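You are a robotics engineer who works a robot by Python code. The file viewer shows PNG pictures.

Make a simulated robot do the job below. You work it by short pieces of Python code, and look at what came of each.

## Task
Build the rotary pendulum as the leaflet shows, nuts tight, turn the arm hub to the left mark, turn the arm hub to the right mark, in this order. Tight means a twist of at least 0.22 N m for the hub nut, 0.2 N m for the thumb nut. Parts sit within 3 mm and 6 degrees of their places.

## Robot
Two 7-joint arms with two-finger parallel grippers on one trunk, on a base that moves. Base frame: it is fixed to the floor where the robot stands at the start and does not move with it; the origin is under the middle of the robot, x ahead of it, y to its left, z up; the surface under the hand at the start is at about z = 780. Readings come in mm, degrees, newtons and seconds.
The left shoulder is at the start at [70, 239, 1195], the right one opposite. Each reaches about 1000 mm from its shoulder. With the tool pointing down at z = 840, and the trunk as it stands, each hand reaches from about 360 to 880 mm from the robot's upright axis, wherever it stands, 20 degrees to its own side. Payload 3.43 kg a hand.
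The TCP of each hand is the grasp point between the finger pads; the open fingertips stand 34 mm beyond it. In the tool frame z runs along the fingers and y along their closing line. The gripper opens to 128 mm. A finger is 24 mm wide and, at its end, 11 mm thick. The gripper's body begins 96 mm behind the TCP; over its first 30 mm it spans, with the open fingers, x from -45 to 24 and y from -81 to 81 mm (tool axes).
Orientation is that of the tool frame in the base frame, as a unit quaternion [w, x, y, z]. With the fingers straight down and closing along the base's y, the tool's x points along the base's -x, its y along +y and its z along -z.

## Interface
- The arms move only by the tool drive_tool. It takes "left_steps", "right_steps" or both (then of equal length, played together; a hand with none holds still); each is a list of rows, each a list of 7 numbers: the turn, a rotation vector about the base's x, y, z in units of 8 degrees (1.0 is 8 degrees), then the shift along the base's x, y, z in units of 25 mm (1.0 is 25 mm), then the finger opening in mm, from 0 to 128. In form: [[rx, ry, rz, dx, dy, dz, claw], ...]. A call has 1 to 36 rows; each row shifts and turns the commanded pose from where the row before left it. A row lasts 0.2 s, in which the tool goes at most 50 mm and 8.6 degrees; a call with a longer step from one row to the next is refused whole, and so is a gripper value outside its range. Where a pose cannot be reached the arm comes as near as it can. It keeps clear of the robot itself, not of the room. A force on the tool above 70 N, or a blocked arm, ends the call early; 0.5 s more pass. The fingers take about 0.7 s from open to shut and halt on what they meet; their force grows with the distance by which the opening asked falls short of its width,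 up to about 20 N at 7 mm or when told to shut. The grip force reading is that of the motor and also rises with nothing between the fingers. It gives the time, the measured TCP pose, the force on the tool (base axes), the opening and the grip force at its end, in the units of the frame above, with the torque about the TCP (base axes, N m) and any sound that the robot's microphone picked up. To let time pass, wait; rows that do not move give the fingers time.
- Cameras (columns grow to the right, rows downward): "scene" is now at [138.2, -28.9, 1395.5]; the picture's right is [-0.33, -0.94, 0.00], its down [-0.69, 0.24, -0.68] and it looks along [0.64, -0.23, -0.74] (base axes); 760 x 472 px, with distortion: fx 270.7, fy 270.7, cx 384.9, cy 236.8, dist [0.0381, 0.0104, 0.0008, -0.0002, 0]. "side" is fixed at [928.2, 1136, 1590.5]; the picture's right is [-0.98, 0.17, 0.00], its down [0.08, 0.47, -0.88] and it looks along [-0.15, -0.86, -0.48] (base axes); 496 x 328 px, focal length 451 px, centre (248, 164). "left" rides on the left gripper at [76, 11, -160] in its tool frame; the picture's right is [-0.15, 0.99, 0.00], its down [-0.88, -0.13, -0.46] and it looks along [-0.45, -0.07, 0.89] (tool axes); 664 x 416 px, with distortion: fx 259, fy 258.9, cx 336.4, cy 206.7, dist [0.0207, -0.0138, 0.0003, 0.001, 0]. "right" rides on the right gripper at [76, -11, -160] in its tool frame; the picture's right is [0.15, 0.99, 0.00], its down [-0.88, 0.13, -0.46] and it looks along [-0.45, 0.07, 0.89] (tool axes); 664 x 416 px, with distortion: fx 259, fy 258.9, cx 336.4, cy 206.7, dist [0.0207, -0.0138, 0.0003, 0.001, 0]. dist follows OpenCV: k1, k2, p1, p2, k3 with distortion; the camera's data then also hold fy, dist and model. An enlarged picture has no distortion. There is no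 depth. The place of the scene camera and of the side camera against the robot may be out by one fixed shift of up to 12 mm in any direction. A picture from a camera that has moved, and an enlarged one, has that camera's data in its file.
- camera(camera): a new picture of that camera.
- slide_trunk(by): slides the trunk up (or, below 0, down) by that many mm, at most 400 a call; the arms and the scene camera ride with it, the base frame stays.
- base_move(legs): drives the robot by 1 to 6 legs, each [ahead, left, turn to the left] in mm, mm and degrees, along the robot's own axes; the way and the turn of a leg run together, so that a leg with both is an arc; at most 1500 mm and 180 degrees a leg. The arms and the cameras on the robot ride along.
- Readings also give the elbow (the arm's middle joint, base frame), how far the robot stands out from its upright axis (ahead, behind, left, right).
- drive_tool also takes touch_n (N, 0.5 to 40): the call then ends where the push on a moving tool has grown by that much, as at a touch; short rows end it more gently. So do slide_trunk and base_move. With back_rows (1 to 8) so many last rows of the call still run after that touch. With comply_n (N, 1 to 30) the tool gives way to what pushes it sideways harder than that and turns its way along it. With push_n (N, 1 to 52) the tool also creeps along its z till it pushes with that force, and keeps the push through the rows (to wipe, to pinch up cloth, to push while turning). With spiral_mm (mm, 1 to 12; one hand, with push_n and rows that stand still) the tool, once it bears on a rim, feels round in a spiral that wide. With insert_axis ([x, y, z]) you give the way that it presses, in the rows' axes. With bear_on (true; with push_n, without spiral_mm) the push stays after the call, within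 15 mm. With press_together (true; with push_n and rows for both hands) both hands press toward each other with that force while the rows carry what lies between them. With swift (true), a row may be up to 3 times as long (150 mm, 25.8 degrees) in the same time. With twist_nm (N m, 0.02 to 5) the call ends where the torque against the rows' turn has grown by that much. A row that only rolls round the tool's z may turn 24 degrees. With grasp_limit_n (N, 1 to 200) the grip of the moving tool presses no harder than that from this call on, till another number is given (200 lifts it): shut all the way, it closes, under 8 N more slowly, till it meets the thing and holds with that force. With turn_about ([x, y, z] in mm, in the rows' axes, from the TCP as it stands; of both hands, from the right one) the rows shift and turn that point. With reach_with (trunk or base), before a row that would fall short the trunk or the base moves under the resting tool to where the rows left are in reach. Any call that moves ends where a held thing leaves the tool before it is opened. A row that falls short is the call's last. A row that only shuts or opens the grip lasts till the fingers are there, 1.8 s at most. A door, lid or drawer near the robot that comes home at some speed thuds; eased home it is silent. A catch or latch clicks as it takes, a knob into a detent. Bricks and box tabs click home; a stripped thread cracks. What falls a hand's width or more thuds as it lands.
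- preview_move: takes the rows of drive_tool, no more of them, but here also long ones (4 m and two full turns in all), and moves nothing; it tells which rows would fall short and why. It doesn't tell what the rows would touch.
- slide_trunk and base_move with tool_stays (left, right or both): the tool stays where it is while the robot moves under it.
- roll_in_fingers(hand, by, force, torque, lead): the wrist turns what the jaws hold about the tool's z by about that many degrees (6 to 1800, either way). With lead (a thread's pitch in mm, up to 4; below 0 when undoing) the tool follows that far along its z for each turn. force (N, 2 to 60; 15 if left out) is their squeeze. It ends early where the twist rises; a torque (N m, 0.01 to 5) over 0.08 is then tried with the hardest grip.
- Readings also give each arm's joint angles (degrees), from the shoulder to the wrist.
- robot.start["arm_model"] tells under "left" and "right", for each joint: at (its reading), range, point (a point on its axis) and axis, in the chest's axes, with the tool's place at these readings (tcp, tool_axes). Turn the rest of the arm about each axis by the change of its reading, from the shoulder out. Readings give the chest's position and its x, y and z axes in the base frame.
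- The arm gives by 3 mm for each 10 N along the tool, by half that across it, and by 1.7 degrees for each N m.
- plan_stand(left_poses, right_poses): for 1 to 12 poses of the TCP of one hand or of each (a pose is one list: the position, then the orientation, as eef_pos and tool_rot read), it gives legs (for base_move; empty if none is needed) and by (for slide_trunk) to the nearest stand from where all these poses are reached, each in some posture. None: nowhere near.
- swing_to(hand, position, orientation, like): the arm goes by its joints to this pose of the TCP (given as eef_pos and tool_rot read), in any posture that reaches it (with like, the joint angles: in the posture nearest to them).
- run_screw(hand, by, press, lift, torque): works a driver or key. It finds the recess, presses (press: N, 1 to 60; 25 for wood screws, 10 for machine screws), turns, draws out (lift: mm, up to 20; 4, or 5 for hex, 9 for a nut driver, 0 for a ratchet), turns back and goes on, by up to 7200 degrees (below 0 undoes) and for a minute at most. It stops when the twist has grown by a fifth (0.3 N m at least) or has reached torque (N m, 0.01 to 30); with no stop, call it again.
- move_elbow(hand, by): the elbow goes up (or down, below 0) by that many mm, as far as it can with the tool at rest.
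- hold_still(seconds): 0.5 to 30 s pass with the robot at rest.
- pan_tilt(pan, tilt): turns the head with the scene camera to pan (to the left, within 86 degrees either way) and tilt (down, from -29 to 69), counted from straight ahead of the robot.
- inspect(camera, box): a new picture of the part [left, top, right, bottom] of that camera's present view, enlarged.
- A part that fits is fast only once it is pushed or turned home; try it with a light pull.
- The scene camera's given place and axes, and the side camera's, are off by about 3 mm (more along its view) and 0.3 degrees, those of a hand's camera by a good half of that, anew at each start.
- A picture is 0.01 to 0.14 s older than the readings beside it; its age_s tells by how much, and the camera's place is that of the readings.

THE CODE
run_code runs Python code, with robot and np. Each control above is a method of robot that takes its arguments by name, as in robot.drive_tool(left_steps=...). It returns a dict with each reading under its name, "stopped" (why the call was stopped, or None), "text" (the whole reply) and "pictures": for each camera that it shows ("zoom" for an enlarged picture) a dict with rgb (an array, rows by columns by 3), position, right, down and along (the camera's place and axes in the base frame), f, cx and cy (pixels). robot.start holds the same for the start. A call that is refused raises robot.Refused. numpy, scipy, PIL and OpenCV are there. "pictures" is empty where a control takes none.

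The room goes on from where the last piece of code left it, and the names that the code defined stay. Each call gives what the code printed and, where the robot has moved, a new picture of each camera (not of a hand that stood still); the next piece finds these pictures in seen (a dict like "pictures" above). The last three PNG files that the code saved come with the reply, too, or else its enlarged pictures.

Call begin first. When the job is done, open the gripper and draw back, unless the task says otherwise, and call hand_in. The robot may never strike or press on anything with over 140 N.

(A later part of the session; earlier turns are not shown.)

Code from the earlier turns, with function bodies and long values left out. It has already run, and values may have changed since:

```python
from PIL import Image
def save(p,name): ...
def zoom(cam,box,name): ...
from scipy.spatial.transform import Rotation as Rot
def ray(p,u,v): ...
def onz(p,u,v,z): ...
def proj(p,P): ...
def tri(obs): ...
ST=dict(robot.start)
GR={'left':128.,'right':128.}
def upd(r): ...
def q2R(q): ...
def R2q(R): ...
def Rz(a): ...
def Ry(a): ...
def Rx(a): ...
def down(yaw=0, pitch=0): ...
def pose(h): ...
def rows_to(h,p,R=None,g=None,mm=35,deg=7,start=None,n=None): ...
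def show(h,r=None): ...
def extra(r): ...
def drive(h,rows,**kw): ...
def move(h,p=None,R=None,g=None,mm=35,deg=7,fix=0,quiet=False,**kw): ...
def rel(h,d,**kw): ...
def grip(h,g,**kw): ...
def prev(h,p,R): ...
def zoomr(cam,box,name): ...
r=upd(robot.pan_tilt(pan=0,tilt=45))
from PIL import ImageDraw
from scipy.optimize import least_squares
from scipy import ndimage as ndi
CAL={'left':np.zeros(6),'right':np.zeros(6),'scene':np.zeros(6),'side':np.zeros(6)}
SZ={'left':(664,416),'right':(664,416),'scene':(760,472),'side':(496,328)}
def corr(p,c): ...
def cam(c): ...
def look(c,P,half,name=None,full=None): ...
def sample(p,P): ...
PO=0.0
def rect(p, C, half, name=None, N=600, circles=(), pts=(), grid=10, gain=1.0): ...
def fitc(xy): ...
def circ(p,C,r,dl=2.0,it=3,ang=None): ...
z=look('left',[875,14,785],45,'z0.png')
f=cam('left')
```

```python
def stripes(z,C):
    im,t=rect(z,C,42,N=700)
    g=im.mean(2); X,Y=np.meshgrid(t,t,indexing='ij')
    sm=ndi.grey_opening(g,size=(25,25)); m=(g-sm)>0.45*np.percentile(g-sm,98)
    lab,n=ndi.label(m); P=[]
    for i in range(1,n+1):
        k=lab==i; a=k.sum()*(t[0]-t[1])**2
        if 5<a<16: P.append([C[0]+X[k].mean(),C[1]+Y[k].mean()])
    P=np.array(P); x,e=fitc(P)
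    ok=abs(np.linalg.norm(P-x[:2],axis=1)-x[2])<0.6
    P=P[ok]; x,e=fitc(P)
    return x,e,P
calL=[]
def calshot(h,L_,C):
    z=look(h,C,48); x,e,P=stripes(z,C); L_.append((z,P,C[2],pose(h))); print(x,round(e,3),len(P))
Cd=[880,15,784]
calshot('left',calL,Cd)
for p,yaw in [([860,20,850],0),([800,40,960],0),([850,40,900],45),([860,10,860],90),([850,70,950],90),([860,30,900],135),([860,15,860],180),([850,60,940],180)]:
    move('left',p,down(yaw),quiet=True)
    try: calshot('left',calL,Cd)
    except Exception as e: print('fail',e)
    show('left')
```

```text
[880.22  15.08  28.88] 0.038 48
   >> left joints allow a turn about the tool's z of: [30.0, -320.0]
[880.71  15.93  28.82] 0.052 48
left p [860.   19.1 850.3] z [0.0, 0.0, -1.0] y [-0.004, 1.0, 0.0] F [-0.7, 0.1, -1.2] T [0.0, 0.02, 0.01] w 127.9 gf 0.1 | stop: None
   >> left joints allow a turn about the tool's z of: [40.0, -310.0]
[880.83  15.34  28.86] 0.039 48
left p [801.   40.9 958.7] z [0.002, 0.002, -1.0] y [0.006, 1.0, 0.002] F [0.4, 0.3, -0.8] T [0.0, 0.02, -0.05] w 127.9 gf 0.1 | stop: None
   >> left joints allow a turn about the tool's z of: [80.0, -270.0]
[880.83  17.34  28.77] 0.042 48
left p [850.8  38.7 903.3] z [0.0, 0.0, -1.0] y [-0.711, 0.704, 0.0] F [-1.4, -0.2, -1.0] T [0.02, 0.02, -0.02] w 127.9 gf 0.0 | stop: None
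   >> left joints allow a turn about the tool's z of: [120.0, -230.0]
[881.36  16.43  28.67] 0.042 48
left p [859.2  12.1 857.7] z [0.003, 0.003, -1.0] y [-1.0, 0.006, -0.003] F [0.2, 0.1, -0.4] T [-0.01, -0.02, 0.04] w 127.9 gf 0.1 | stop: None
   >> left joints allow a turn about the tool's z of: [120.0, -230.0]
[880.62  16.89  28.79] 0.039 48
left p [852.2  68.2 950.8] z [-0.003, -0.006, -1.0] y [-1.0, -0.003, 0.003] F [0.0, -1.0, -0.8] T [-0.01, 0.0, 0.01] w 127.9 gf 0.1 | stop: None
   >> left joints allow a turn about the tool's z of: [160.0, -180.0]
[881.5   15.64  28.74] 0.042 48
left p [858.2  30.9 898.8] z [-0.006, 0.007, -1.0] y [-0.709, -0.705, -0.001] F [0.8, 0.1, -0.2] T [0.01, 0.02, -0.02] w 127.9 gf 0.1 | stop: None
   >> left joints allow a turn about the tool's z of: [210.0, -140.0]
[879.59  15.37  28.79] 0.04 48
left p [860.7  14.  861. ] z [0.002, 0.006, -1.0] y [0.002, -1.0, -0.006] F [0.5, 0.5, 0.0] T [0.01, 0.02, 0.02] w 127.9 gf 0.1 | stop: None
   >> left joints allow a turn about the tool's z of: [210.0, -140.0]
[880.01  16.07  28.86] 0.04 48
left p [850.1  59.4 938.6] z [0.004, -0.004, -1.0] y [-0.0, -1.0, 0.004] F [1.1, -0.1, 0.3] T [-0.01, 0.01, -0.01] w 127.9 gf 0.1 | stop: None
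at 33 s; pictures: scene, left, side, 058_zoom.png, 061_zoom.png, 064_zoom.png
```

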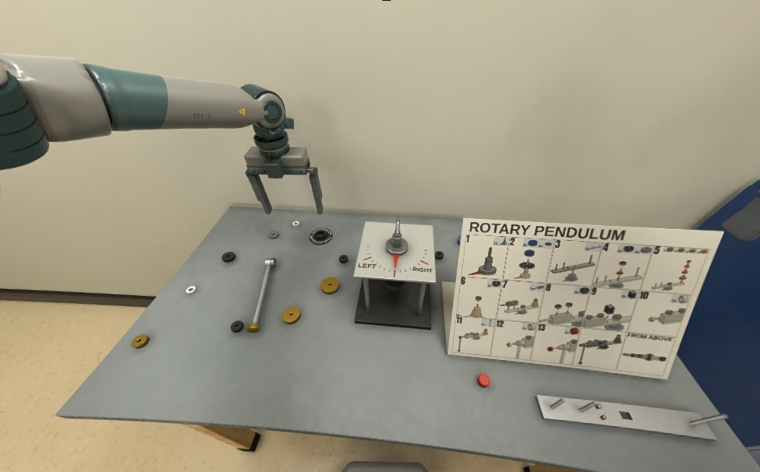

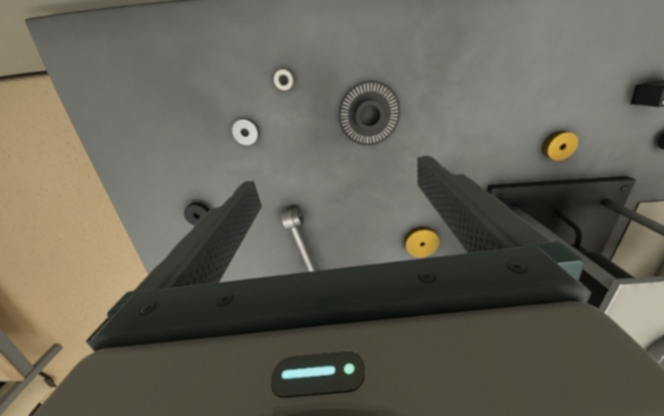

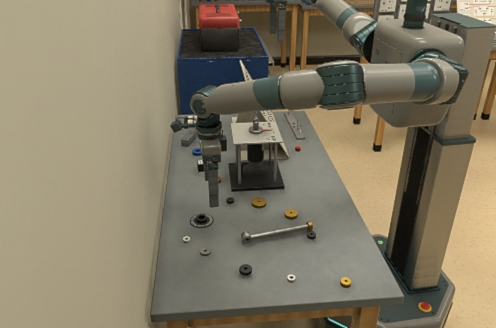

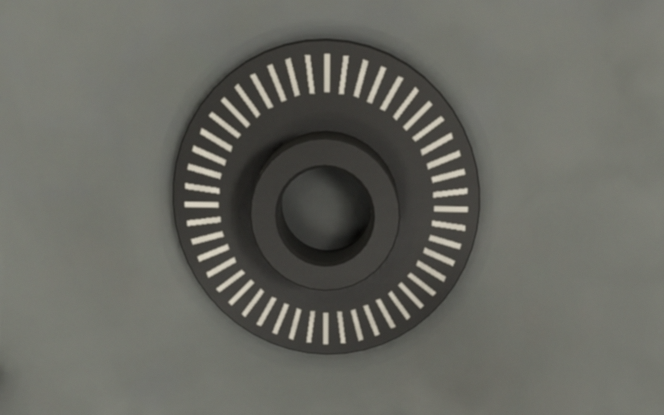

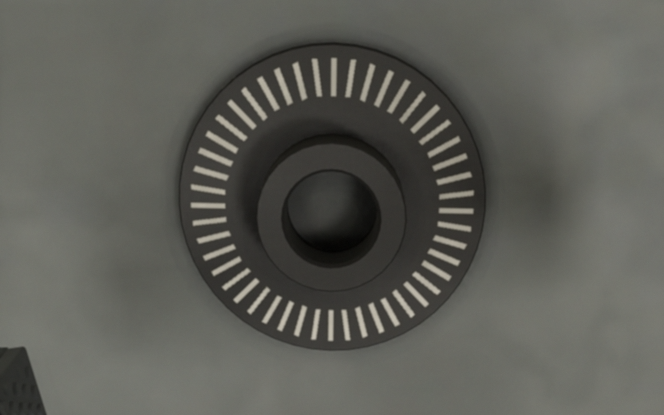

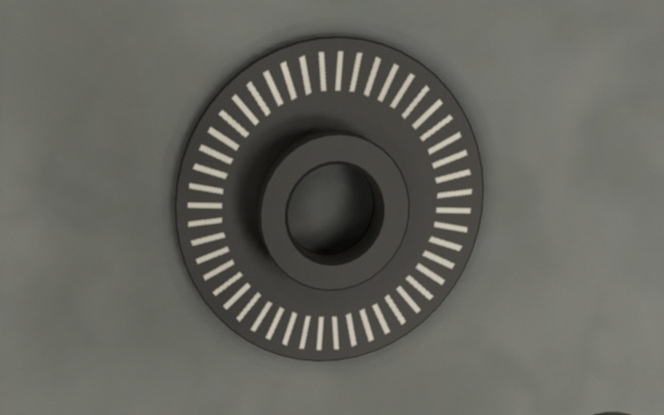

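```python
def fitcal(Ls):
    obs=[]
    for z,P,z0,ps in Ls:
        uv=proj(z,np.c_[P,np.full(len(P),z0)]); obs.append((z,uv))
    def per(x):
        out=[]
        for z,uv in obs:
            q=corr(z,x[:6]); 
            d=q['along']+((uv[:,0]-q['cx'])/q['f'])[:,None]*q['right']+((uv[:,1]-q['cy'])/q['f'])[:,None]*q['down']
            W=q['position']+d*((x[8]-q['position'][2])/d[:,2])[:,None]
            A=np.c_[2*W[:,:2],np.ones(len(W))]; s=np.linalg.lstsq(A,(W[:,:2]**2).sum(1),rcond=None)[0]
            out.append([s[0]-x[6],s[1]-x[7],np.sqrt(s[2]+s[0]**2+s[1]**2)-x[9]])
        return np.array(out)
    def res(x):
        o=per(x); return np.r_[(o/[0.5,0.5,0.05]).ravel(),x[:3]/1.5,x[3:6]/0.17]
    x0=np.r_[np.zeros(6),Ls[0][1].mean(0),Ls[0][2],28.8]
    r=least_squares(res,x0); print(r.x); print(per(r.x).T); 
    print('sd',np.sqrt(np.diag(np.linalg.inv(r.jac.T@r.jac))))
    return r.x
xL=fitcal(calL)
move('left',[870,15,860],down(0))
for d in [[0,0,0],[0.5,0,0],[0.5,0,0],[0,0.5,0],[0,0.5,0],[-1,0,0],[0,-1,0],[0,0,0],[3,0,0],[-3,0,0]]:
    r=upd(robot.drive_tool(left_steps=[[0,0,0,d[0]/25,d[1]/25,d[2]/25,128]]))
    z=look('left',Cd,48); x,e,P=stripes(z,Cd)
    print(d,ST['left_eef_pos'],z['position'],x,'cam-disc',z['position'][:2]-x[:2],z['along']*1000)
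```

```text
[  0.38  -0.58  -0.28   0.09  -0.05  -0.05 880.77  15.76 781.62  29.03]
[[-0.74 -0.08 -0.08 -0.08  0.63 -0.03  1.09 -0.75  0.04]
 [-0.52  0.31 -0.44  1.2   0.49  0.17 -0.61 -0.51 -0.11]
 [ 0.07  0.06  0.   -0.03 -0.09 -0.03 -0.05  0.03  0.03]]
sd [0.63 0.86 1.37 0.1  0.12 0.15 0.22 0.21 1.77 0.1 ]
   >> left joints allow a turn about the tool's z of: [30.0, -320.0]
left p [869.3  17.  862.8] z [0.0, 0.004, -1.0] y [0.0, 1.0, 0.004] F [0.4, -0.2, -0.3] T [0.05, 0.0, -0.01] w 127.9 gf 0.1 | stop: None
[0, 0, 0] [869.2, 17.2, 862.8] [ 794.3   27.  1021.8] [880.81  14.44  28.82] cam-disc [-86.51  12.56] [ 451.58  -63.62 -889.96]
[0.5, 0, 0] [869.3, 16.5, 862.8] [ 795.7   26.8 1020. ] [881.07  15.15  28.57] cam-disc [-85.37  11.65] [ 450.42  -62.89 -890.6 ]
[0.5, 0, 0] [871.0, 16.4, 862.5] [ 795.9   26.1 1021.9] [880.99  14.24  28.8 ] cam-disc [-85.09  11.86] [ 450.89  -63.43 -890.33]
[0, 0.5, 0] [871.8, 16.6, 861.3] [ 795.7   26.  1021.3] [881.24  14.62  28.72] cam-disc [-85.54  11.38] [ 450.49  -61.72 -890.64]
[0, 0.5, 0] [870.5, 17.2, 861.9] [ 795.6   28.5 1021.6] [881.18  15.15  28.75] cam-disc [-85.58  13.35] [ 450.5   -64.57 -890.44]
[-1, 0, 0] [870.2, 17.5, 863.1] [ 792.9   27.  1021.4] [879.14  14.51  28.73] cam-disc [-86.24  12.49] [ 450.89  -63.27 -890.34]
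[0, -1, 0] [869.9, 15.9, 861.4] [ 794.4   28.1 1021.1] [880.99  16.39  28.78] cam-disc [-86.59  11.71] [ 451.09  -63.58 -890.21]
[0, 0, 0] [870.0, 15.9, 861.3] [ 794.4   28.  1021. ] [880.98  16.37  28.78] cam-disc [-86.58  11.63] [ 451.25  -63.44 -890.14]
[3, 0, 0] [873.6, 15.8, 861.5] [ 797.7   25.6 1020.2] [881.44  14.18  28.66] cam-disc [-83.74  11.42] [ 450.75  -62.27 -890.48]
[-3, 0, 0] [870.3, 16.5, 861.9] [ 794.9   26.4 1021. ] [880.95  14.78  28.76] cam-disc [-86.05  11.62] [ 450.38  -62.21 -890.67]
at 43 s; pictures: scene, left, side, 090_zoom.png, 093_zoom.png, 096_zoom.png
```

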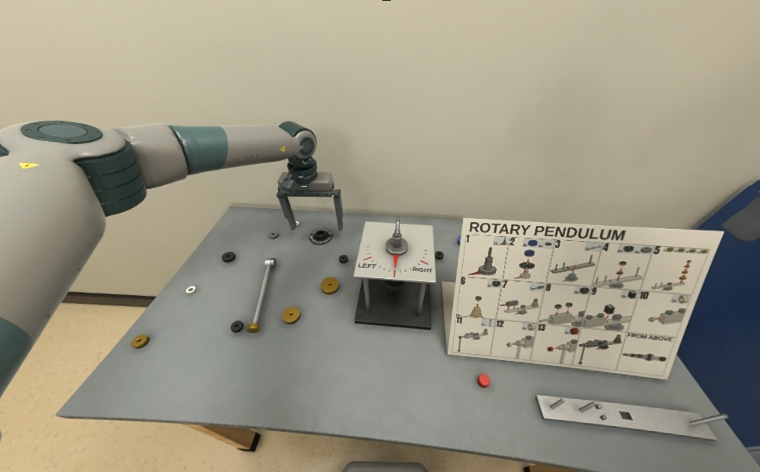

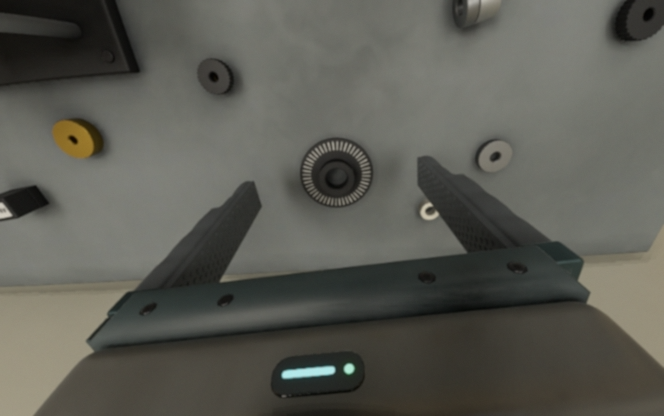

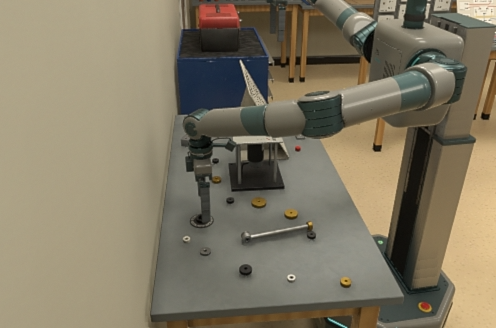

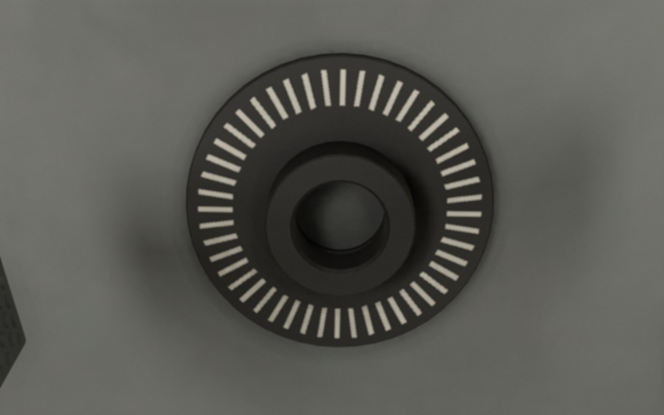

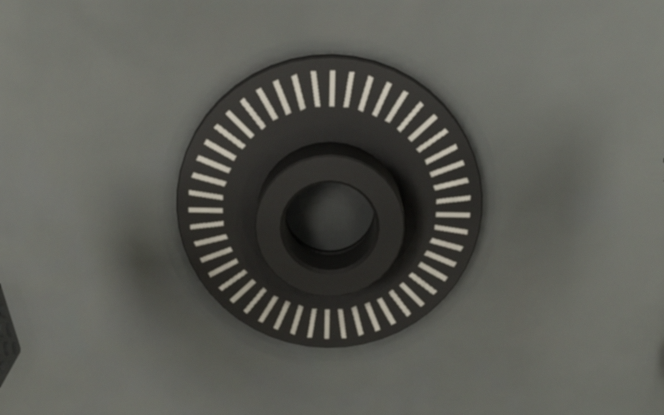

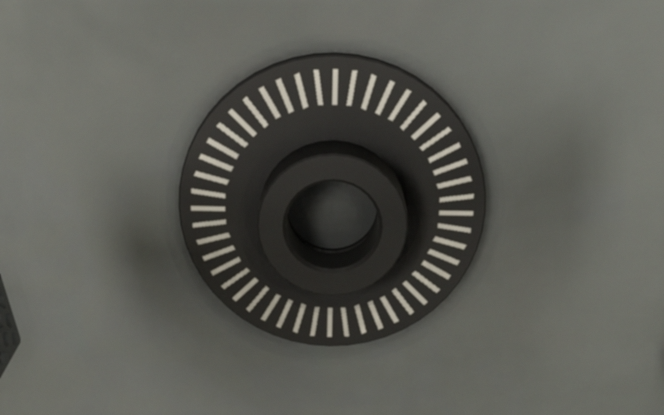

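```python
MS={'left':[],'right':[]}
def addm(h,p,ps=None):
    t,R=pose(h) if ps is None else ps; raw=p['raw']
    M=np.stack([raw['right'],raw['down'],raw['along']],1)
    MS[h].append((R.inv().apply(raw['position']-t),R.inv()*Rot.from_matrix(M)))
for z,P,z0,ps in calL: addm('left',z,ps)
def mount(h):
    return np.mean([m[0] for m in MS[h]],0),Rot.concatenate([m[1] for m in MS[h]]).mean()
print(mount('left')[0],mount('left')[1].as_matrix().T*1000)
MT={'left':np.array([75.7,11.0,-159.6]),'right':np.array([75.7,-11.0,-159.6])}
MR={'left':mount('left')[1]}
m=MR['left'].as_matrix(); Sm=np.diag([1,-1,1.]); MR['right']=Rot.from_matrix(Sm@m@np.diag([-1,1,1.]))
print(MR['right'].as_matrix().T)
CAL['left']=xL[:6].copy()
def anchor(p,h):
    raw=p['raw']; M=Rot.from_matrix(np.stack([raw['right'],raw['down'],raw['along']],1))
    Rt=M*MR[h].inv(); t1=raw['position']-Rt.apply(MT[h]); t=(t1+pose(h)[0])/2
    if np.linalg.norm(t1-pose(h)[0])>5: print('anchor mismatch',t1,pose(h)[0]); t=t1
    else: addm(h,p)
    p['raw']=dict(raw); p['raw']['position']=t+Rt.apply(MT[h])
    q=corr(p,CAL[h]); q['tcp']=t; q['Rt']=Rt; return q
_look=look
def look(c,P,half,name=None):
    z=_look(c,P,half,name)
    return anchor(z,c) if c in MT else z
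def mark(p,pts,name,lines=(),gain=1.0):
    im=np.asarray(p['rgb']).astype(float)
    I=Image.fromarray(np.clip(255*(im/255)**(1/gain),0,255).astype(np.uint8)); D=ImageDraw.Draw(I)
    for P in pts:
        u,v=proj(p,P); D.line([u-4,v,u+4,v],fill='red'); D.line([u,v-4,u,v+4],fill='red')
    for Ln in lines:
        for u,v in proj(p,Ln): D.point([u,v],fill='lime')
    I.save(name)
def T2W(z,v): return z['tcp']+z['Rt'].apply(v)
def W2T(z,P): return z['Rt'].inv().apply(np.array(P)-z['tcp'])
grip('left',0)
t,R=pose('left'); z=look('left',t+R.apply([0,0,20]),30)
mark(z,[T2W(z,v) for v in [[0,0,0],[0,0,34],[12,0,34],[12,11,34],[12,-11,34],[12,0,0]]],'z0.png',gain=1.6)
move('right',[560,-560,1200],down(0)); grip('right',0)
t,R=pose('right'); z=look('right',t+R.apply([0,0,20]),30)
mark(z,[T2W(z,v) for v in [[0,0,0],[0,0,34],[12,0,34],[12,11,34],[12,-11,34],[12,0,0]]],'z1.png',gain=1.6)
z=look('side',pose('left')[0],80,'z2.png')
```

```text
[  76.32   11.48 -159.47] [[-146.27  989.25   -0.28]
 [-880.12 -130.26 -456.53]
 [-451.65  -66.52  889.71]]
[[ 0.15  0.99  0.  ]
 [-0.88  0.13 -0.46]
 [-0.45  0.07  0.89]]
   >> left joints allow a turn about the tool's z of: [30.0, -320.0]
left p [870.   17.8 861.6] z [-0.002, -0.0, -1.0] y [-0.002, 1.0, 0.0] F [-0.6, 0.4, -0.1] T [-0.03, 0.01, -0.01] w 0.1 gf 15.5 | stop: None
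   >> right joints allow a turn about the tool's z of: [310.0, -50.0]
right p [ 560.9 -558.8 1199.7] z [-0.004, 0.0, -1.0] y [0.004, 1.0, -0.0] F [0.0, -0.5, 0.6] T [-0.02, 0.01, 0.0] w 128.2 gf 0.1 | stop: None
   >> right joints allow a turn about the tool's z of: [310.0, -50.0]
right p [ 560.7 -559.2 1200.2] z [0.0, 0.004, -1.0] y [0.0, 1.0, 0.004] F [-0.4, 0.4, 0.6] T [-0.04, 0.0, 0.01] w 0.0 gf 13.2 | stop: None
at 46 s; pictures: scene, right, left, side, z0.png, z1.png, z2.png
```

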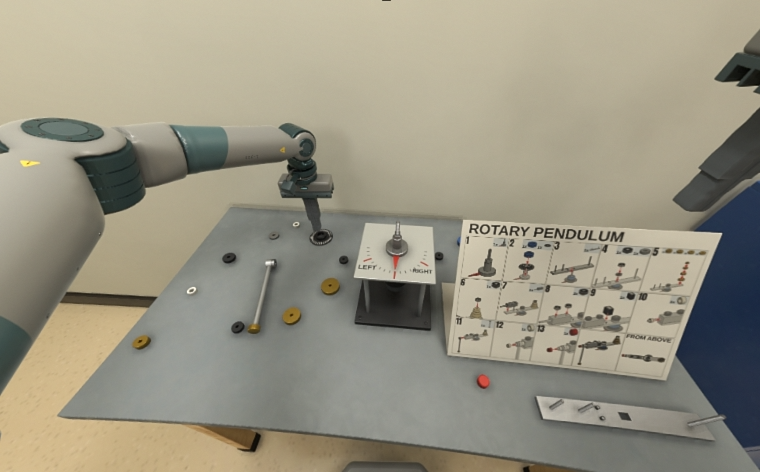

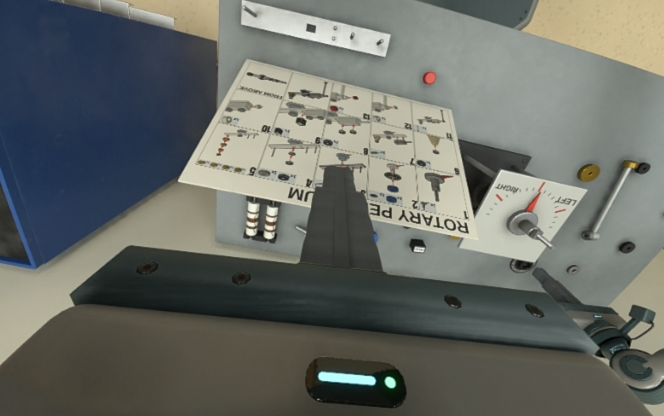

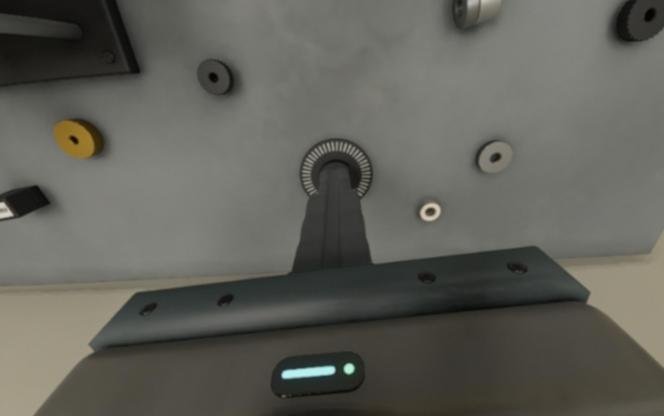

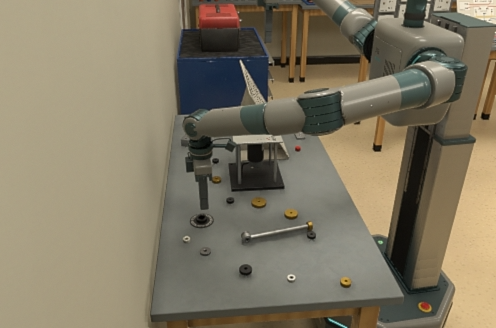

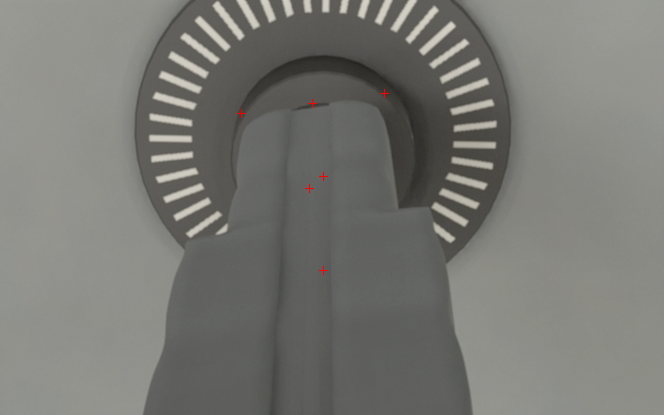

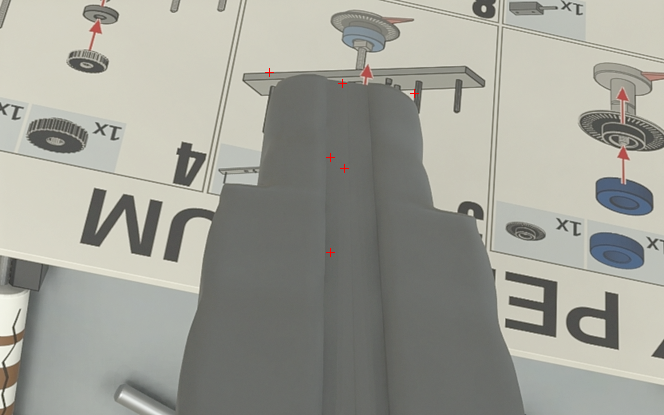

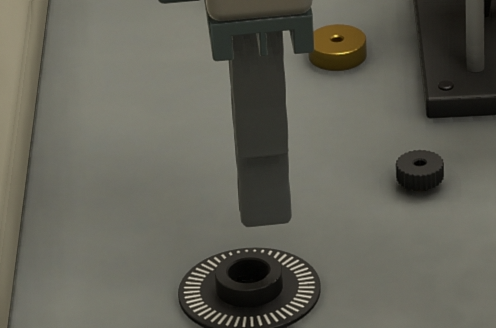

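```python
MT['left']=mount('left')[0].copy(); print(MT['left'])
move('left',[820,70,830],down(0))
r=drive('left',[[0,0,0,0,0,-0.06,0]]*20,touch_n=2); show('left')
r=upd(robot.hold_still(seconds=0.5)); show('left'); print(ST['left_mean force'])
rel('left',[0,0,30]); grip('left',100)
move('left',[760,0,1130],down(0))
move('left',[673,-215,1100],down(0))
zS1=look('left',[673,-215,990],75,'z0.png')
move('left',[620,-120,1070],down(-20,10))
zS2=look('left',[673,-215,990],60,'z1.png')
z=look('scene',[673,-215,990],70,'z2.png')
```

```text
[  76.14   11.34 -159.41]
   >> left joints allow a turn about the tool's z of: [30.0, -310.0]
left p [820.4  68.4 831. ] z [0.006, 0.002, -1.0] y [-0.0, 1.0, 0.002] F [0.1, 0.1, 0.2] T [-0.01, 0.04, -0.05] w 0.1 gf 15.8 | stop: None
   >> left joints allow a turn about the tool's z of: [30.0, -310.0] | stopped in row 13 (left hand): the force on the tool changed by as much as was asked; the commanded pose now lies on the row's line, as far along as the tool got
left p [819.9  67.8 813.9] z [0.004, 0.004, -1.0] y [-0.0, 1.0, 0.004] F [0.3, -0.1, 0.2] T [-0.02, -0.01, -0.01] w 0.1 gf 15.9 | stop: stopped in row 13 (left hand): the force on the tool changed by as much as was asked; the commanded pose now lies on the row's line, as far along as the tool got
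left p [820.7  69.  814.9] z [0.004, 0.004, -1.0] y [-0.002, 1.0, 0.004] F [0.2, 0.1, 0.5] T [-0.01, 0.0, -0.02] w 0.1 gf 15.4 | stop: None
[0.26, 0.09, 0.14]
   >> left joints allow a turn about the tool's z of: [30.0, -310.0]
left p [821.3  69.5 843.2] z [0.004, 0.004, -1.0] y [-0.002, 1.0, 0.004] F [0.3, -0.1, -0.5] T [0.01, 0.0, 0.0] w 0.1 gf 15.9 | stop: None
   >> left joints allow a turn about the tool's z of: [30.0, -310.0]
left p [820.9  69.2 843.6] z [0.002, 0.006, -1.0] y [-0.002, 1.0, 0.006] F [0.9, 0.5, -0.1] T [0.02, 0.0, 0.02] w 100.3 gf 0.1 | stop: None
   >> left joints allow a turn about the tool's z of: [50.0, -310.0]
left p [ 761.2   -1.9 1129.1] z [0.006, -0.006, -1.0] y [-0.002, 1.0, -0.006] F [-0.1, -0.5, 0.4] T [0.01, 0.0, 0.01] w 100.3 gf 0.0 | stop: None
   >> left joints allow a turn about the tool's z of: [70.0, -310.0]
left p [ 671.4 -213.4 1101.8] z [-0.004, 0.002, -1.0] y [-0.002, 1.0, 0.002] F [0.2, -0.2, 0.2] T [0.04, -0.01, 0.01] w 100.3 gf 0.0 | stop: None
   >> left joints allow a turn about the tool's z of: [60.0, -300.0]
left p [ 618.6 -120.5 1069.3] z [0.167, -0.06, -0.984] y [0.348, 0.938, 0.002] F [-0.5, -0.7, 0.2] T [0.01, 0.02, -0.02] w 100.3 gf 0.0 | stop: None
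at 59 s; pictures: scene, left, side, z0.png, z1.png, z2.png
```

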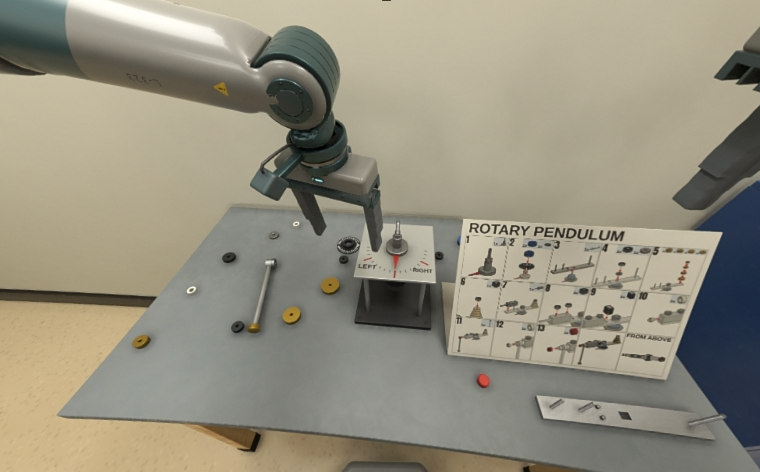

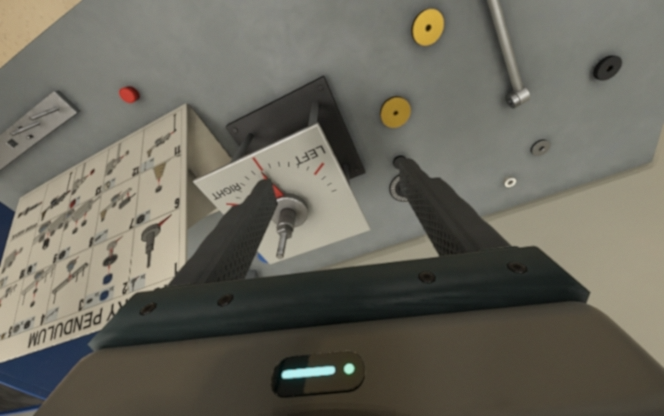

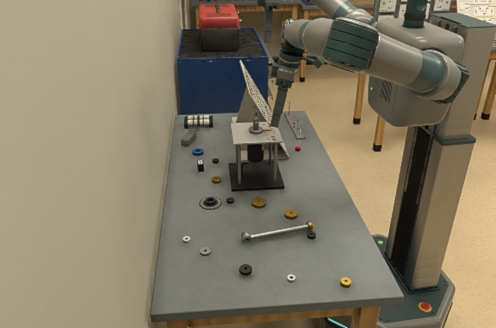

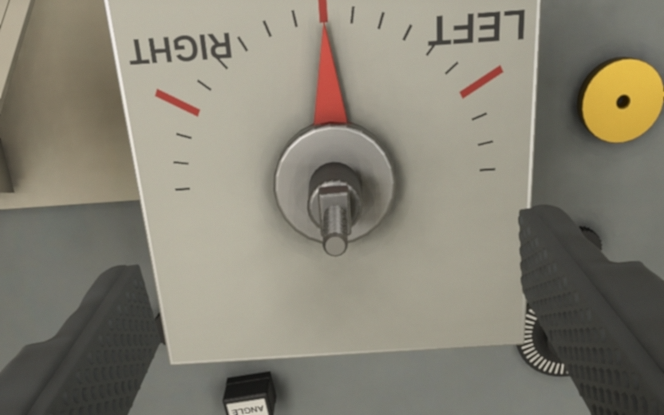

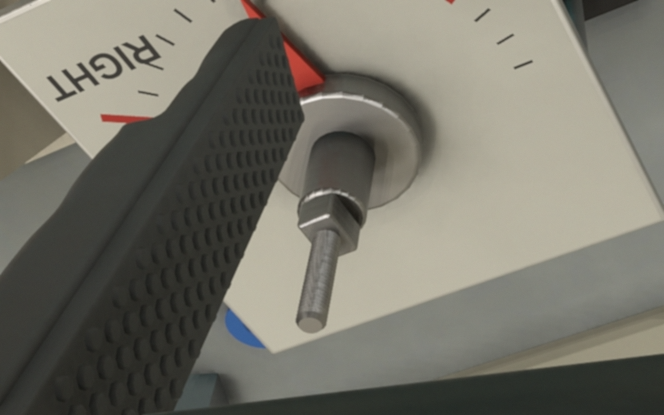

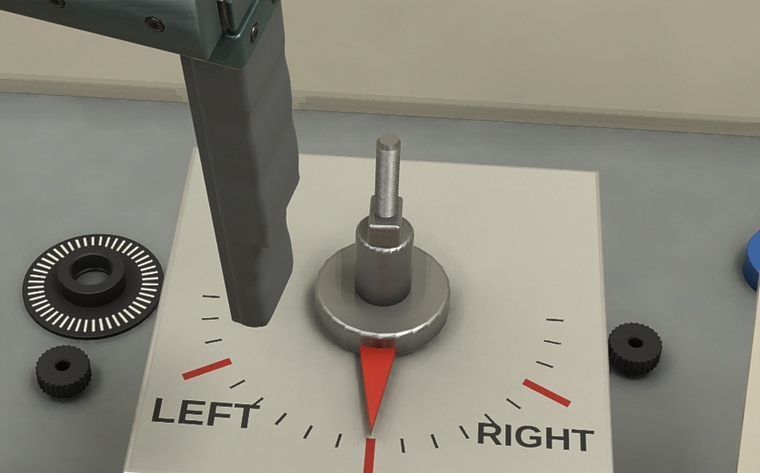

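```python
import os
print(os.getcwd()); fs=sorted(os.listdir('.')); print(fs[-60:])
print(r['text']); print(r['pictures'].keys())
```

```text
/workdir/runs/start0
['.link', '.mark', '.new', '.shown', 'now.json', 'pics', 'printed.txt', 'z0.png', 'z1.png', 'z2.png']
time: 51.3
left_eef_pos: [820.7, 69.0, 814.9]
left_tool_rot: [0.002, -0.001, 1.0, 0.002]
left_wrist_force: [0.2, 0.1, 0.5]
left_mean force: [0.26, 0.09, 0.14]
left_torque: [-0.01, 0.0, -0.02]
left_gripper_width: 0.1
left_finger_force: 15.4
left_joint angles: [88.8, 34.0, -111.0, 78.4, -86.9, 68.2, -135.9]
left_elbow: [565.4, 266.3, 1173.8]
right_eef_pos: [561.1, -558.6, 1200.0]
right_tool_rot: [0.0, 0.0, 1.0, 0.002]
right_wrist_force: [0.6, 0.0, 0.4]
right_mean force: [-0.05, 0.03, 0.13]
right_torque: [0.04, -0.02, 0.0]
right_gripper_width: 0.0
right_finger_force: 13.8
right_joint angles: [141.5, 64.4, -112.0, 118.8, -59.5, 101.7, -126.6]
right_elbow: [338.4, -804.8, 1353.9]
trunk travel left (down, up): [-674.0, 266.0]
robot x, y, heading: [125.6, -189.9, 0.3]
stands out: [752.0, 299.0, 538.0, 694.0]
chest position: [130.7, -191.8, 1193.9]
chest axes: [[1.0, 0.0018, -0.0039], [-0.0018, 1.0, 0.0006], [0.0039, -0.0006, 1.0]]
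head pan, tilt: [0.0, 45.0]
dict_keys([])
at 59 s; pictures: none, as the robot has not moved
```

```python
fs=sorted(os.listdir('pics')); print([f for f in fs if f.endswith('png')][-40:])
z=look('side',[850,-30,785],150,'z0.png')
z=look('scene',[850,-30,785],150,'z1.png')
```

```text
['074_left.png', '075_zoom.png', '077_left.png', '078_zoom.png', '080_left.png', '081_zoom.png', '083_left.png', '084_zoom.png', '086_left.png', '087_zoom.png', '089_left.png', '090_zoom.png', '092_left.png', '093_zoom.png', '095_left.png', '096_zoom.png', '097_left.png', '097_right.png', '097_scene.png', '097_side.png', '099_left.png', '100_zoom.png', '103_right.png', '104_zoom.png', '105_side.png', '106_zoom.png', '107_left.png', '107_right.png', '107_scene.png', '107_side.png', '115_left.png', '116_zoom.png', '118_left.png', '119_zoom.png', '120_scene.png', '121_zoom.png', '122_left.png', '122_right.png', '122_scene.png', '122_side.png']
at 59 s; pictures: z0.png, z1.png
```

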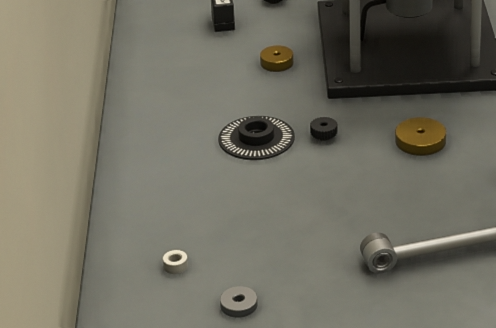

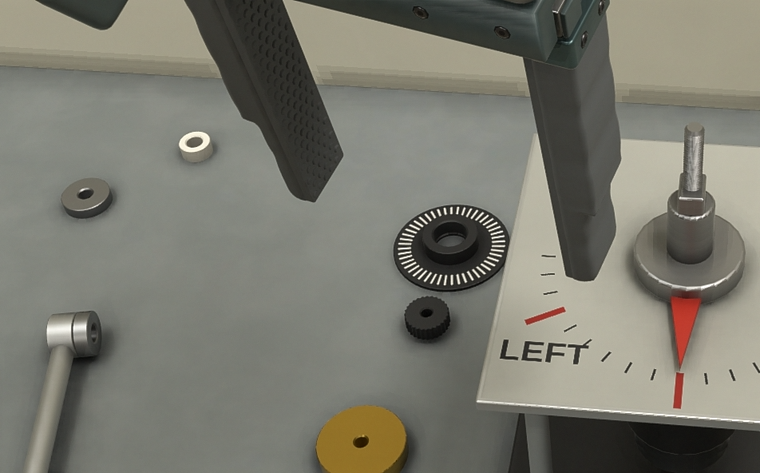

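```python
X,e=tri([(zS1,335,244),(zS2,311,325)]); print('top',X,e)
def zon(p,u,v,xy):
    o,d=ray(p,u,v); t=((np.array(xy)-o[:2])@d[:2])/(d[:2]@d[:2]); return (o+t*d)
print('dial tick',tri([(zS1,487,169.5),(zS2,523,65)]), tri([(zS1,156,92),(zS2,102,118)]))
move('left',[560,-100,1040],down(-40,20))
zS3=look('left',[673,-215,990],55,'z0.png')
move('left',[690,-130,1090],down(-60,0))
zS4=look('left',[673,-215,990],55,'z1.png')
```

```text
top [ 672.34 -213.12 1035.71] [0.31, 0.31]
dial tick (array([ 677.35, -152.6 ,  955.09]), [0.05, 0.05]) (array([ 629.59, -275.8 ,  955.83]), [0.14, 0.14])
   >> left joints allow a turn about the tool's z of: [60.0, -280.0]
left p [ 562.4  -98.8 1039.3] z [0.259, -0.216, -0.941] y [0.641, 0.767, 0.001] F [0.5, 0.2, -0.3] T [-0.01, -0.01, 0.01] w 100.3 gf 0.0 | stop: None
   >> left joints allow a turn about the tool's z of: [10.0, -360.0]
left p [ 690.5 -130.2 1090.4] z [-0.004, 0.0, -1.0] y [0.865, 0.502, -0.004] F [-0.5, -0.5, 0.1] T [-0.02, -0.02, 0.02] w 100.3 gf 0.1 | stop: None
at 63 s; pictures: scene, left, side, z0.png, z1.png
```

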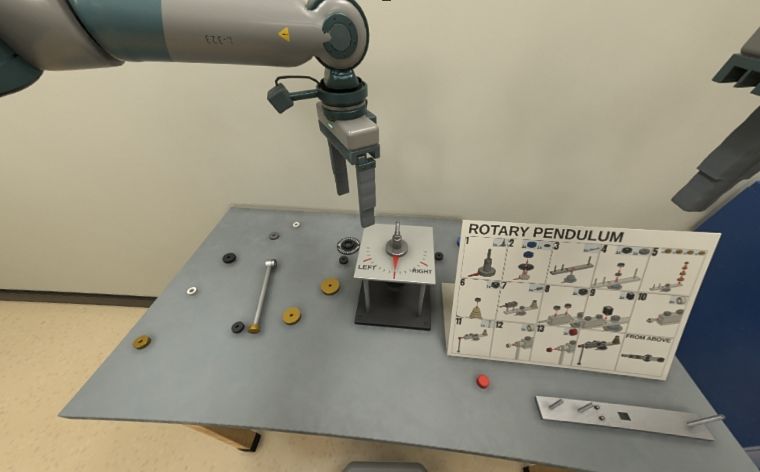

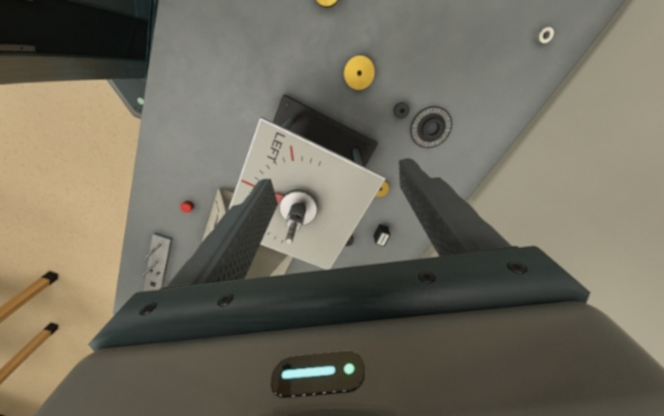

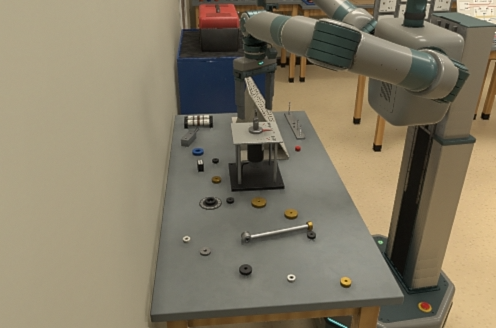

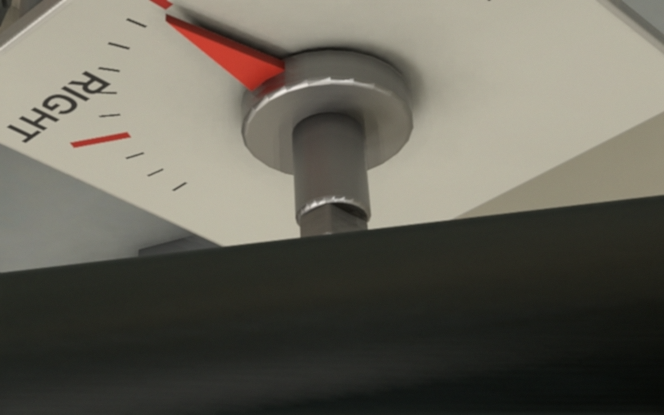

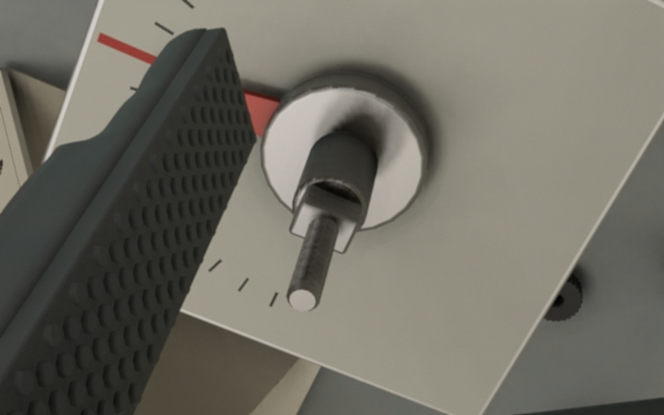

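```python
X,e=tri([(zS1,335,244),(zS2,311,325),(zS4,302,300)]); print('top',X,e)
def plane(p,C,ex,ey,half,name=None,N=600,grid=10,gain=1.0,lab=(0,0),pts=()):
    # picture right = ex, picture up = ey
    C=np.array(C,float); ex=np.array(ex,float); ey=np.array(ey,float); t=np.linspace(-half,half,N)
    V,U=np.meshgrid(-t,t,indexing='ij')
    im=sample(p,C+U[...,None]*ex+V[...,None]*ey)
    if name:
        I=Image.fromarray(np.clip(255*(im/255)**(1/gain),0,255).astype(np.uint8)); D=ImageDraw.Draw(I); s=(N-1)/(2*half)
        f=lambda a,b:((a-lab[0]+half)*s,(half-(b-lab[1]))*s)
        A=np.arange(np.ceil((lab[0]-half)/grid)*grid,lab[0]+half,grid); B=np.arange(np.ceil((lab[1]-half)/grid)*grid,lab[1]+half,grid)
        for a in A:
            D.text((f(a,0)[0]-8,2),'%g'%a,fill='cyan')
            for b in B:
                u,v=f(a,b); D.line([u-2,v,u+2,v],fill='cyan'); D.line([u,v-2,u,v+2],fill='cyan')
        for b in B: D.text((2,f(0,b)[1]-5),'%g'%b,fill='cyan')
        for a,b in pts:
            u,v=f(a,b); D.line([u-5,v,u+5,v],fill='red'); D.line([u,v-5,u,v+5],fill='red')
        I.save(name)
    return im,t
def elev(p,C,half,name,**kw):
    d=np.array(C,float)-p['position']; d[2]=0; d/=np.linalg.norm(d)
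    return plane(p,C,[d[1],-d[0],0],[0,0,1],half,name,lab=(0,C[2]),**kw)
HUB=X.copy()
_=elev(zS2,[X[0],X[1],995],50,'z0.png')
_=rect(zS1,[X[0]-10,X[1],955.3],80,'z1.png',N=800)
_=rect(zS4,[X[0],X[1],1005],20,'z2.png',grid=5)
print(circ(zS4,[X[0],X[1],968],24,3),circ(zS1,[X[0],X[1],968],24,3),circ(zS3,[X[0],X[1],968],24,3))
```

```text
top [ 672.36 -213.17 1035.78] [0.32, 0.31, 0.14]
(array([ 672.19, -212.6 ,  968.  ]), 22.33, 0.13) (array([ 671.66, -213.49,  968.  ]), 22.6, 0.057) (array([ 670.64, -211.86,  968.  ]), 23.29, 0.188)
at 63 s; pictures: z0.png, z1.png, z2.png
```

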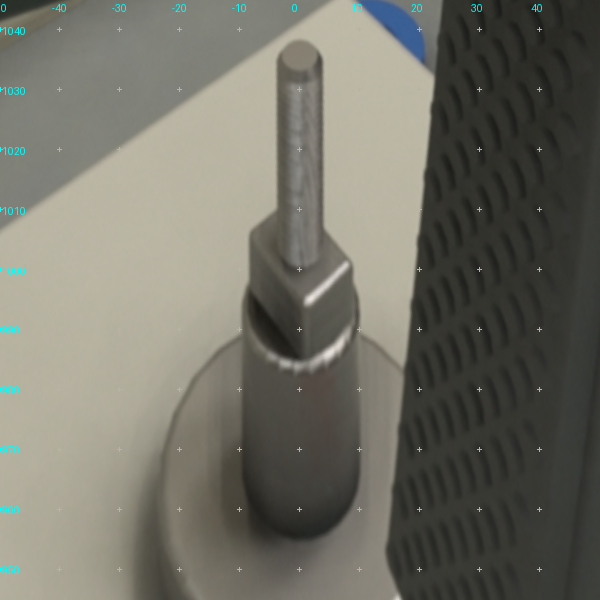

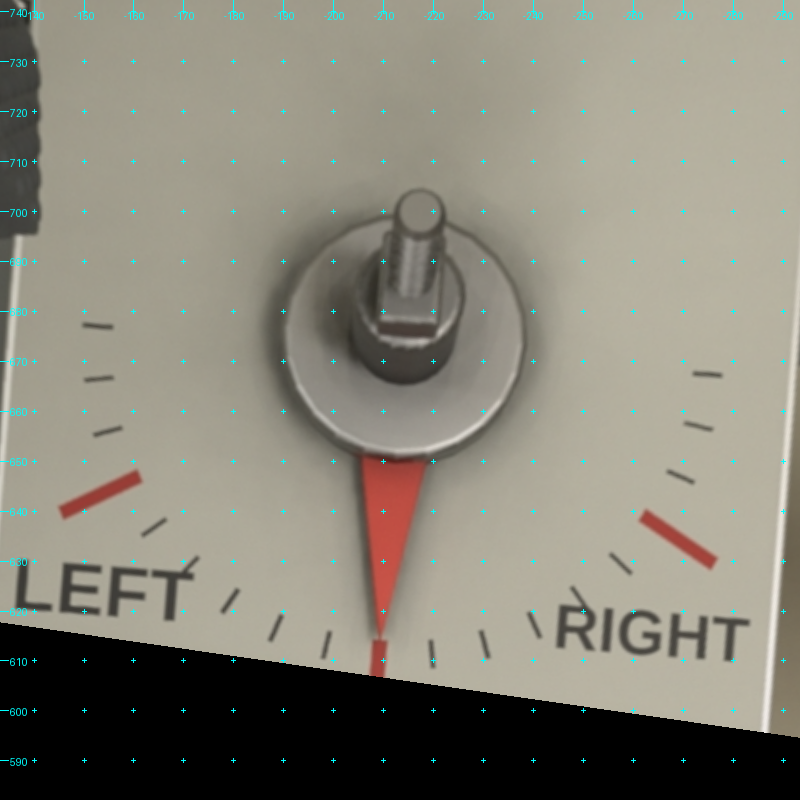

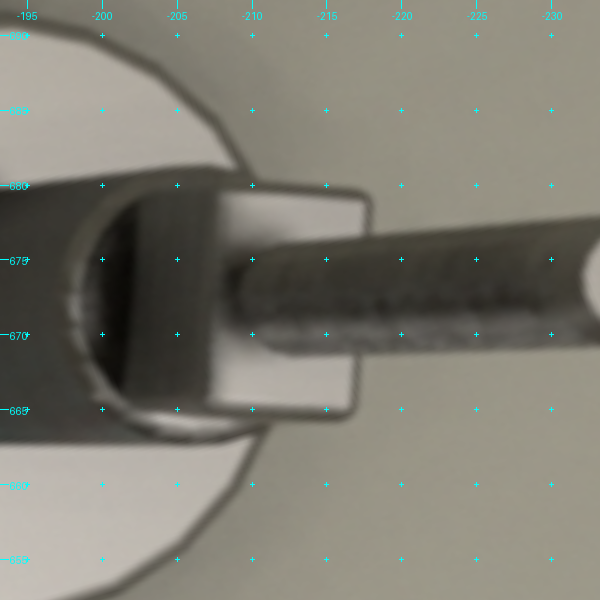

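```python
_extra=extra
def extra(r):
    keys=('time','left_','right_','trunk travel','robot x','stands out','chest','head pan','left joints allow','right joints allow')
    s=[l for l in r['text'].split('\n') if not l.startswith(keys)]
    if s: print('   >>',' | '.join(s))
def show(h,r=None):
    p,R=pose(h); z=R.apply([0,0,1]); y=R.apply([0,1,0])
    print(h,'p',p,'z',np.round(z,3).tolist(),'yaw %.1f'%np.degrees(np.arctan2(-y[0],y[1])),'F',ST[h+'_wrist_force'],'T',ST[h+'_torque'],'w',ST[h+'_gripper_width'],'gf',ST[h+'_finger_force'])
def step(h,d,g=None,mm=25,rv=None,n=None,**kw):
    d=np.array(d,float); rv=np.zeros(3) if rv is None else np.array(rv,float)
    if n is None: n=max(1,int(np.ceil(np.linalg.norm(d)/mm)),int(np.ceil(np.linalg.norm(rv)/6)))
    return drive(h,[[*map(float,rv/n/8),*map(float,d/n/25),float(GR[h] if g is None else g)]]*n,**kw)
move('left',[800,-30,1090],down(0),g=60)
move('left',[835,-62,870],down(0))
z=look('left',[840,-65,783],55)
_=rect(z,[840,-65,783],55,'z0.png')
```

```text
left p [ 799.7  -29.1 1090.6] z [0.004, -0.0, -1.0] yaw -0.2 F [0.0, -0.1, 0.4] T [-0.03, 0.0, 0.01] w 60.0 gf 0.1
left p [833.8 -63.9 871.3] z [-0.002, 0.004, -1.0] yaw 0.2 F [0.2, 0.7, 0.1] T [0.01, -0.01, 0.0] w 60.0 gf 0.1
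at 67 s; pictures: scene, left, side, z0.png
```

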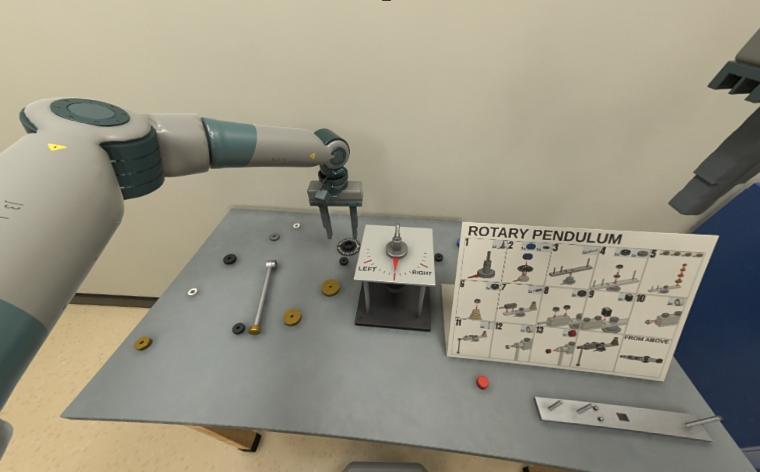

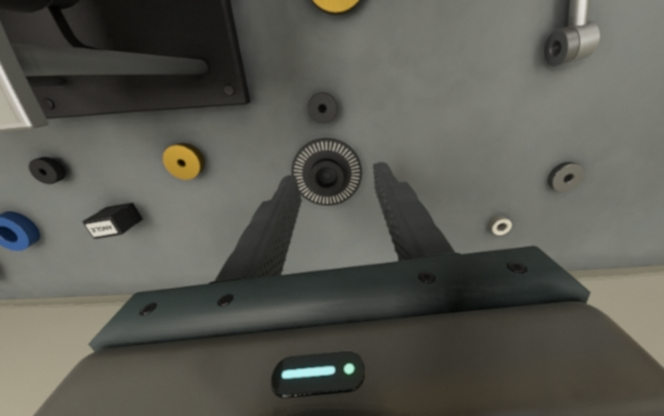

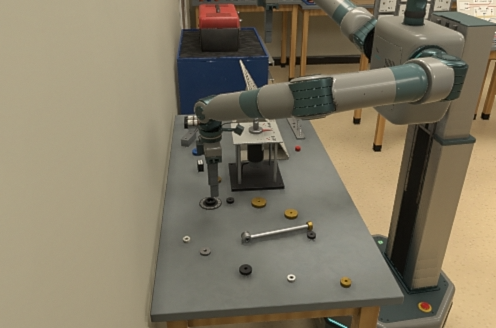

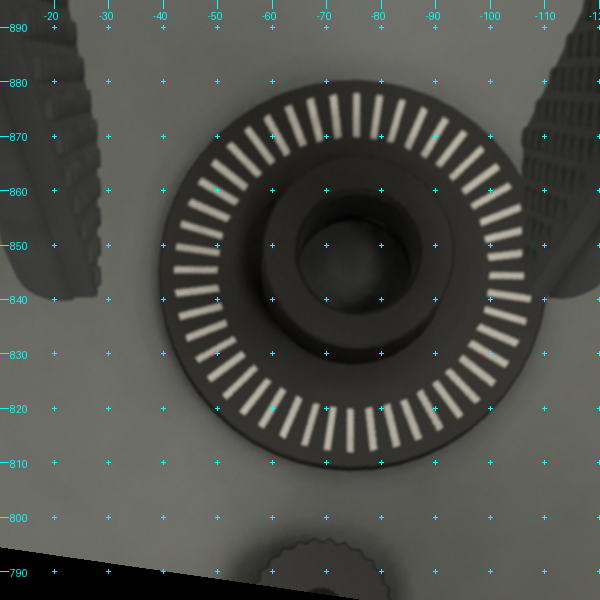

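```python
x,e,P=stripes(z,[845,-75,783]); print(x,e,len(P))
step('left',[x[0]-z['tcp'][0],x[1]-z['tcp'][1],832-z['tcp'][2]],g=76)
z=look('left',[845,-75,783],45); x,e,P=stripes(z,[845,-75,783]); print(x,e,len(P),z['tcp'])
for zz in (791,793,795): print(circ(z,[x[0],x[1],zz],11,1.5))
step('left',[x[0]-z['tcp'][0],x[1]-z['tcp'][1],0],g=50)
step('left',[0,0,819-z['tcp'][2]],mm=5,touch_n=4); show('left')
grip('left',0)
z=look('left',[845,-75,783],45,'z0.png')
```

```text
[845.04 -74.81  28.98] 0.04003939625382458 45
[844.83 -74.53  28.75] 0.04813340084889184 48 [844.08 -74.15 829.53]
(array([845.55, -75.03, 791.  ]), 10.87, 0.089)
(array([844.91, -74.9 , 793.  ]), 10.82, 0.084)
(array([844.2, -74.4, 795. ]), 11.04, 0.032)
left p [844.9 -75.7 819.5] z [-0.002, 0.008, -1.0] yaw 0.2 F [0.6, 0.2, 0.5] T [-0.01, -0.05, 0.02] w 50.0 gf 0.1
left p [846.2 -74.7 820.3] z [-0.004, 0.004, -1.0] yaw 0.2 F [0.4, -0.1, -0.1] T [0.01, -0.02, 0.0] w 32.8 gf 19.7
at 71 s; pictures: scene, left, side, z0.png
```

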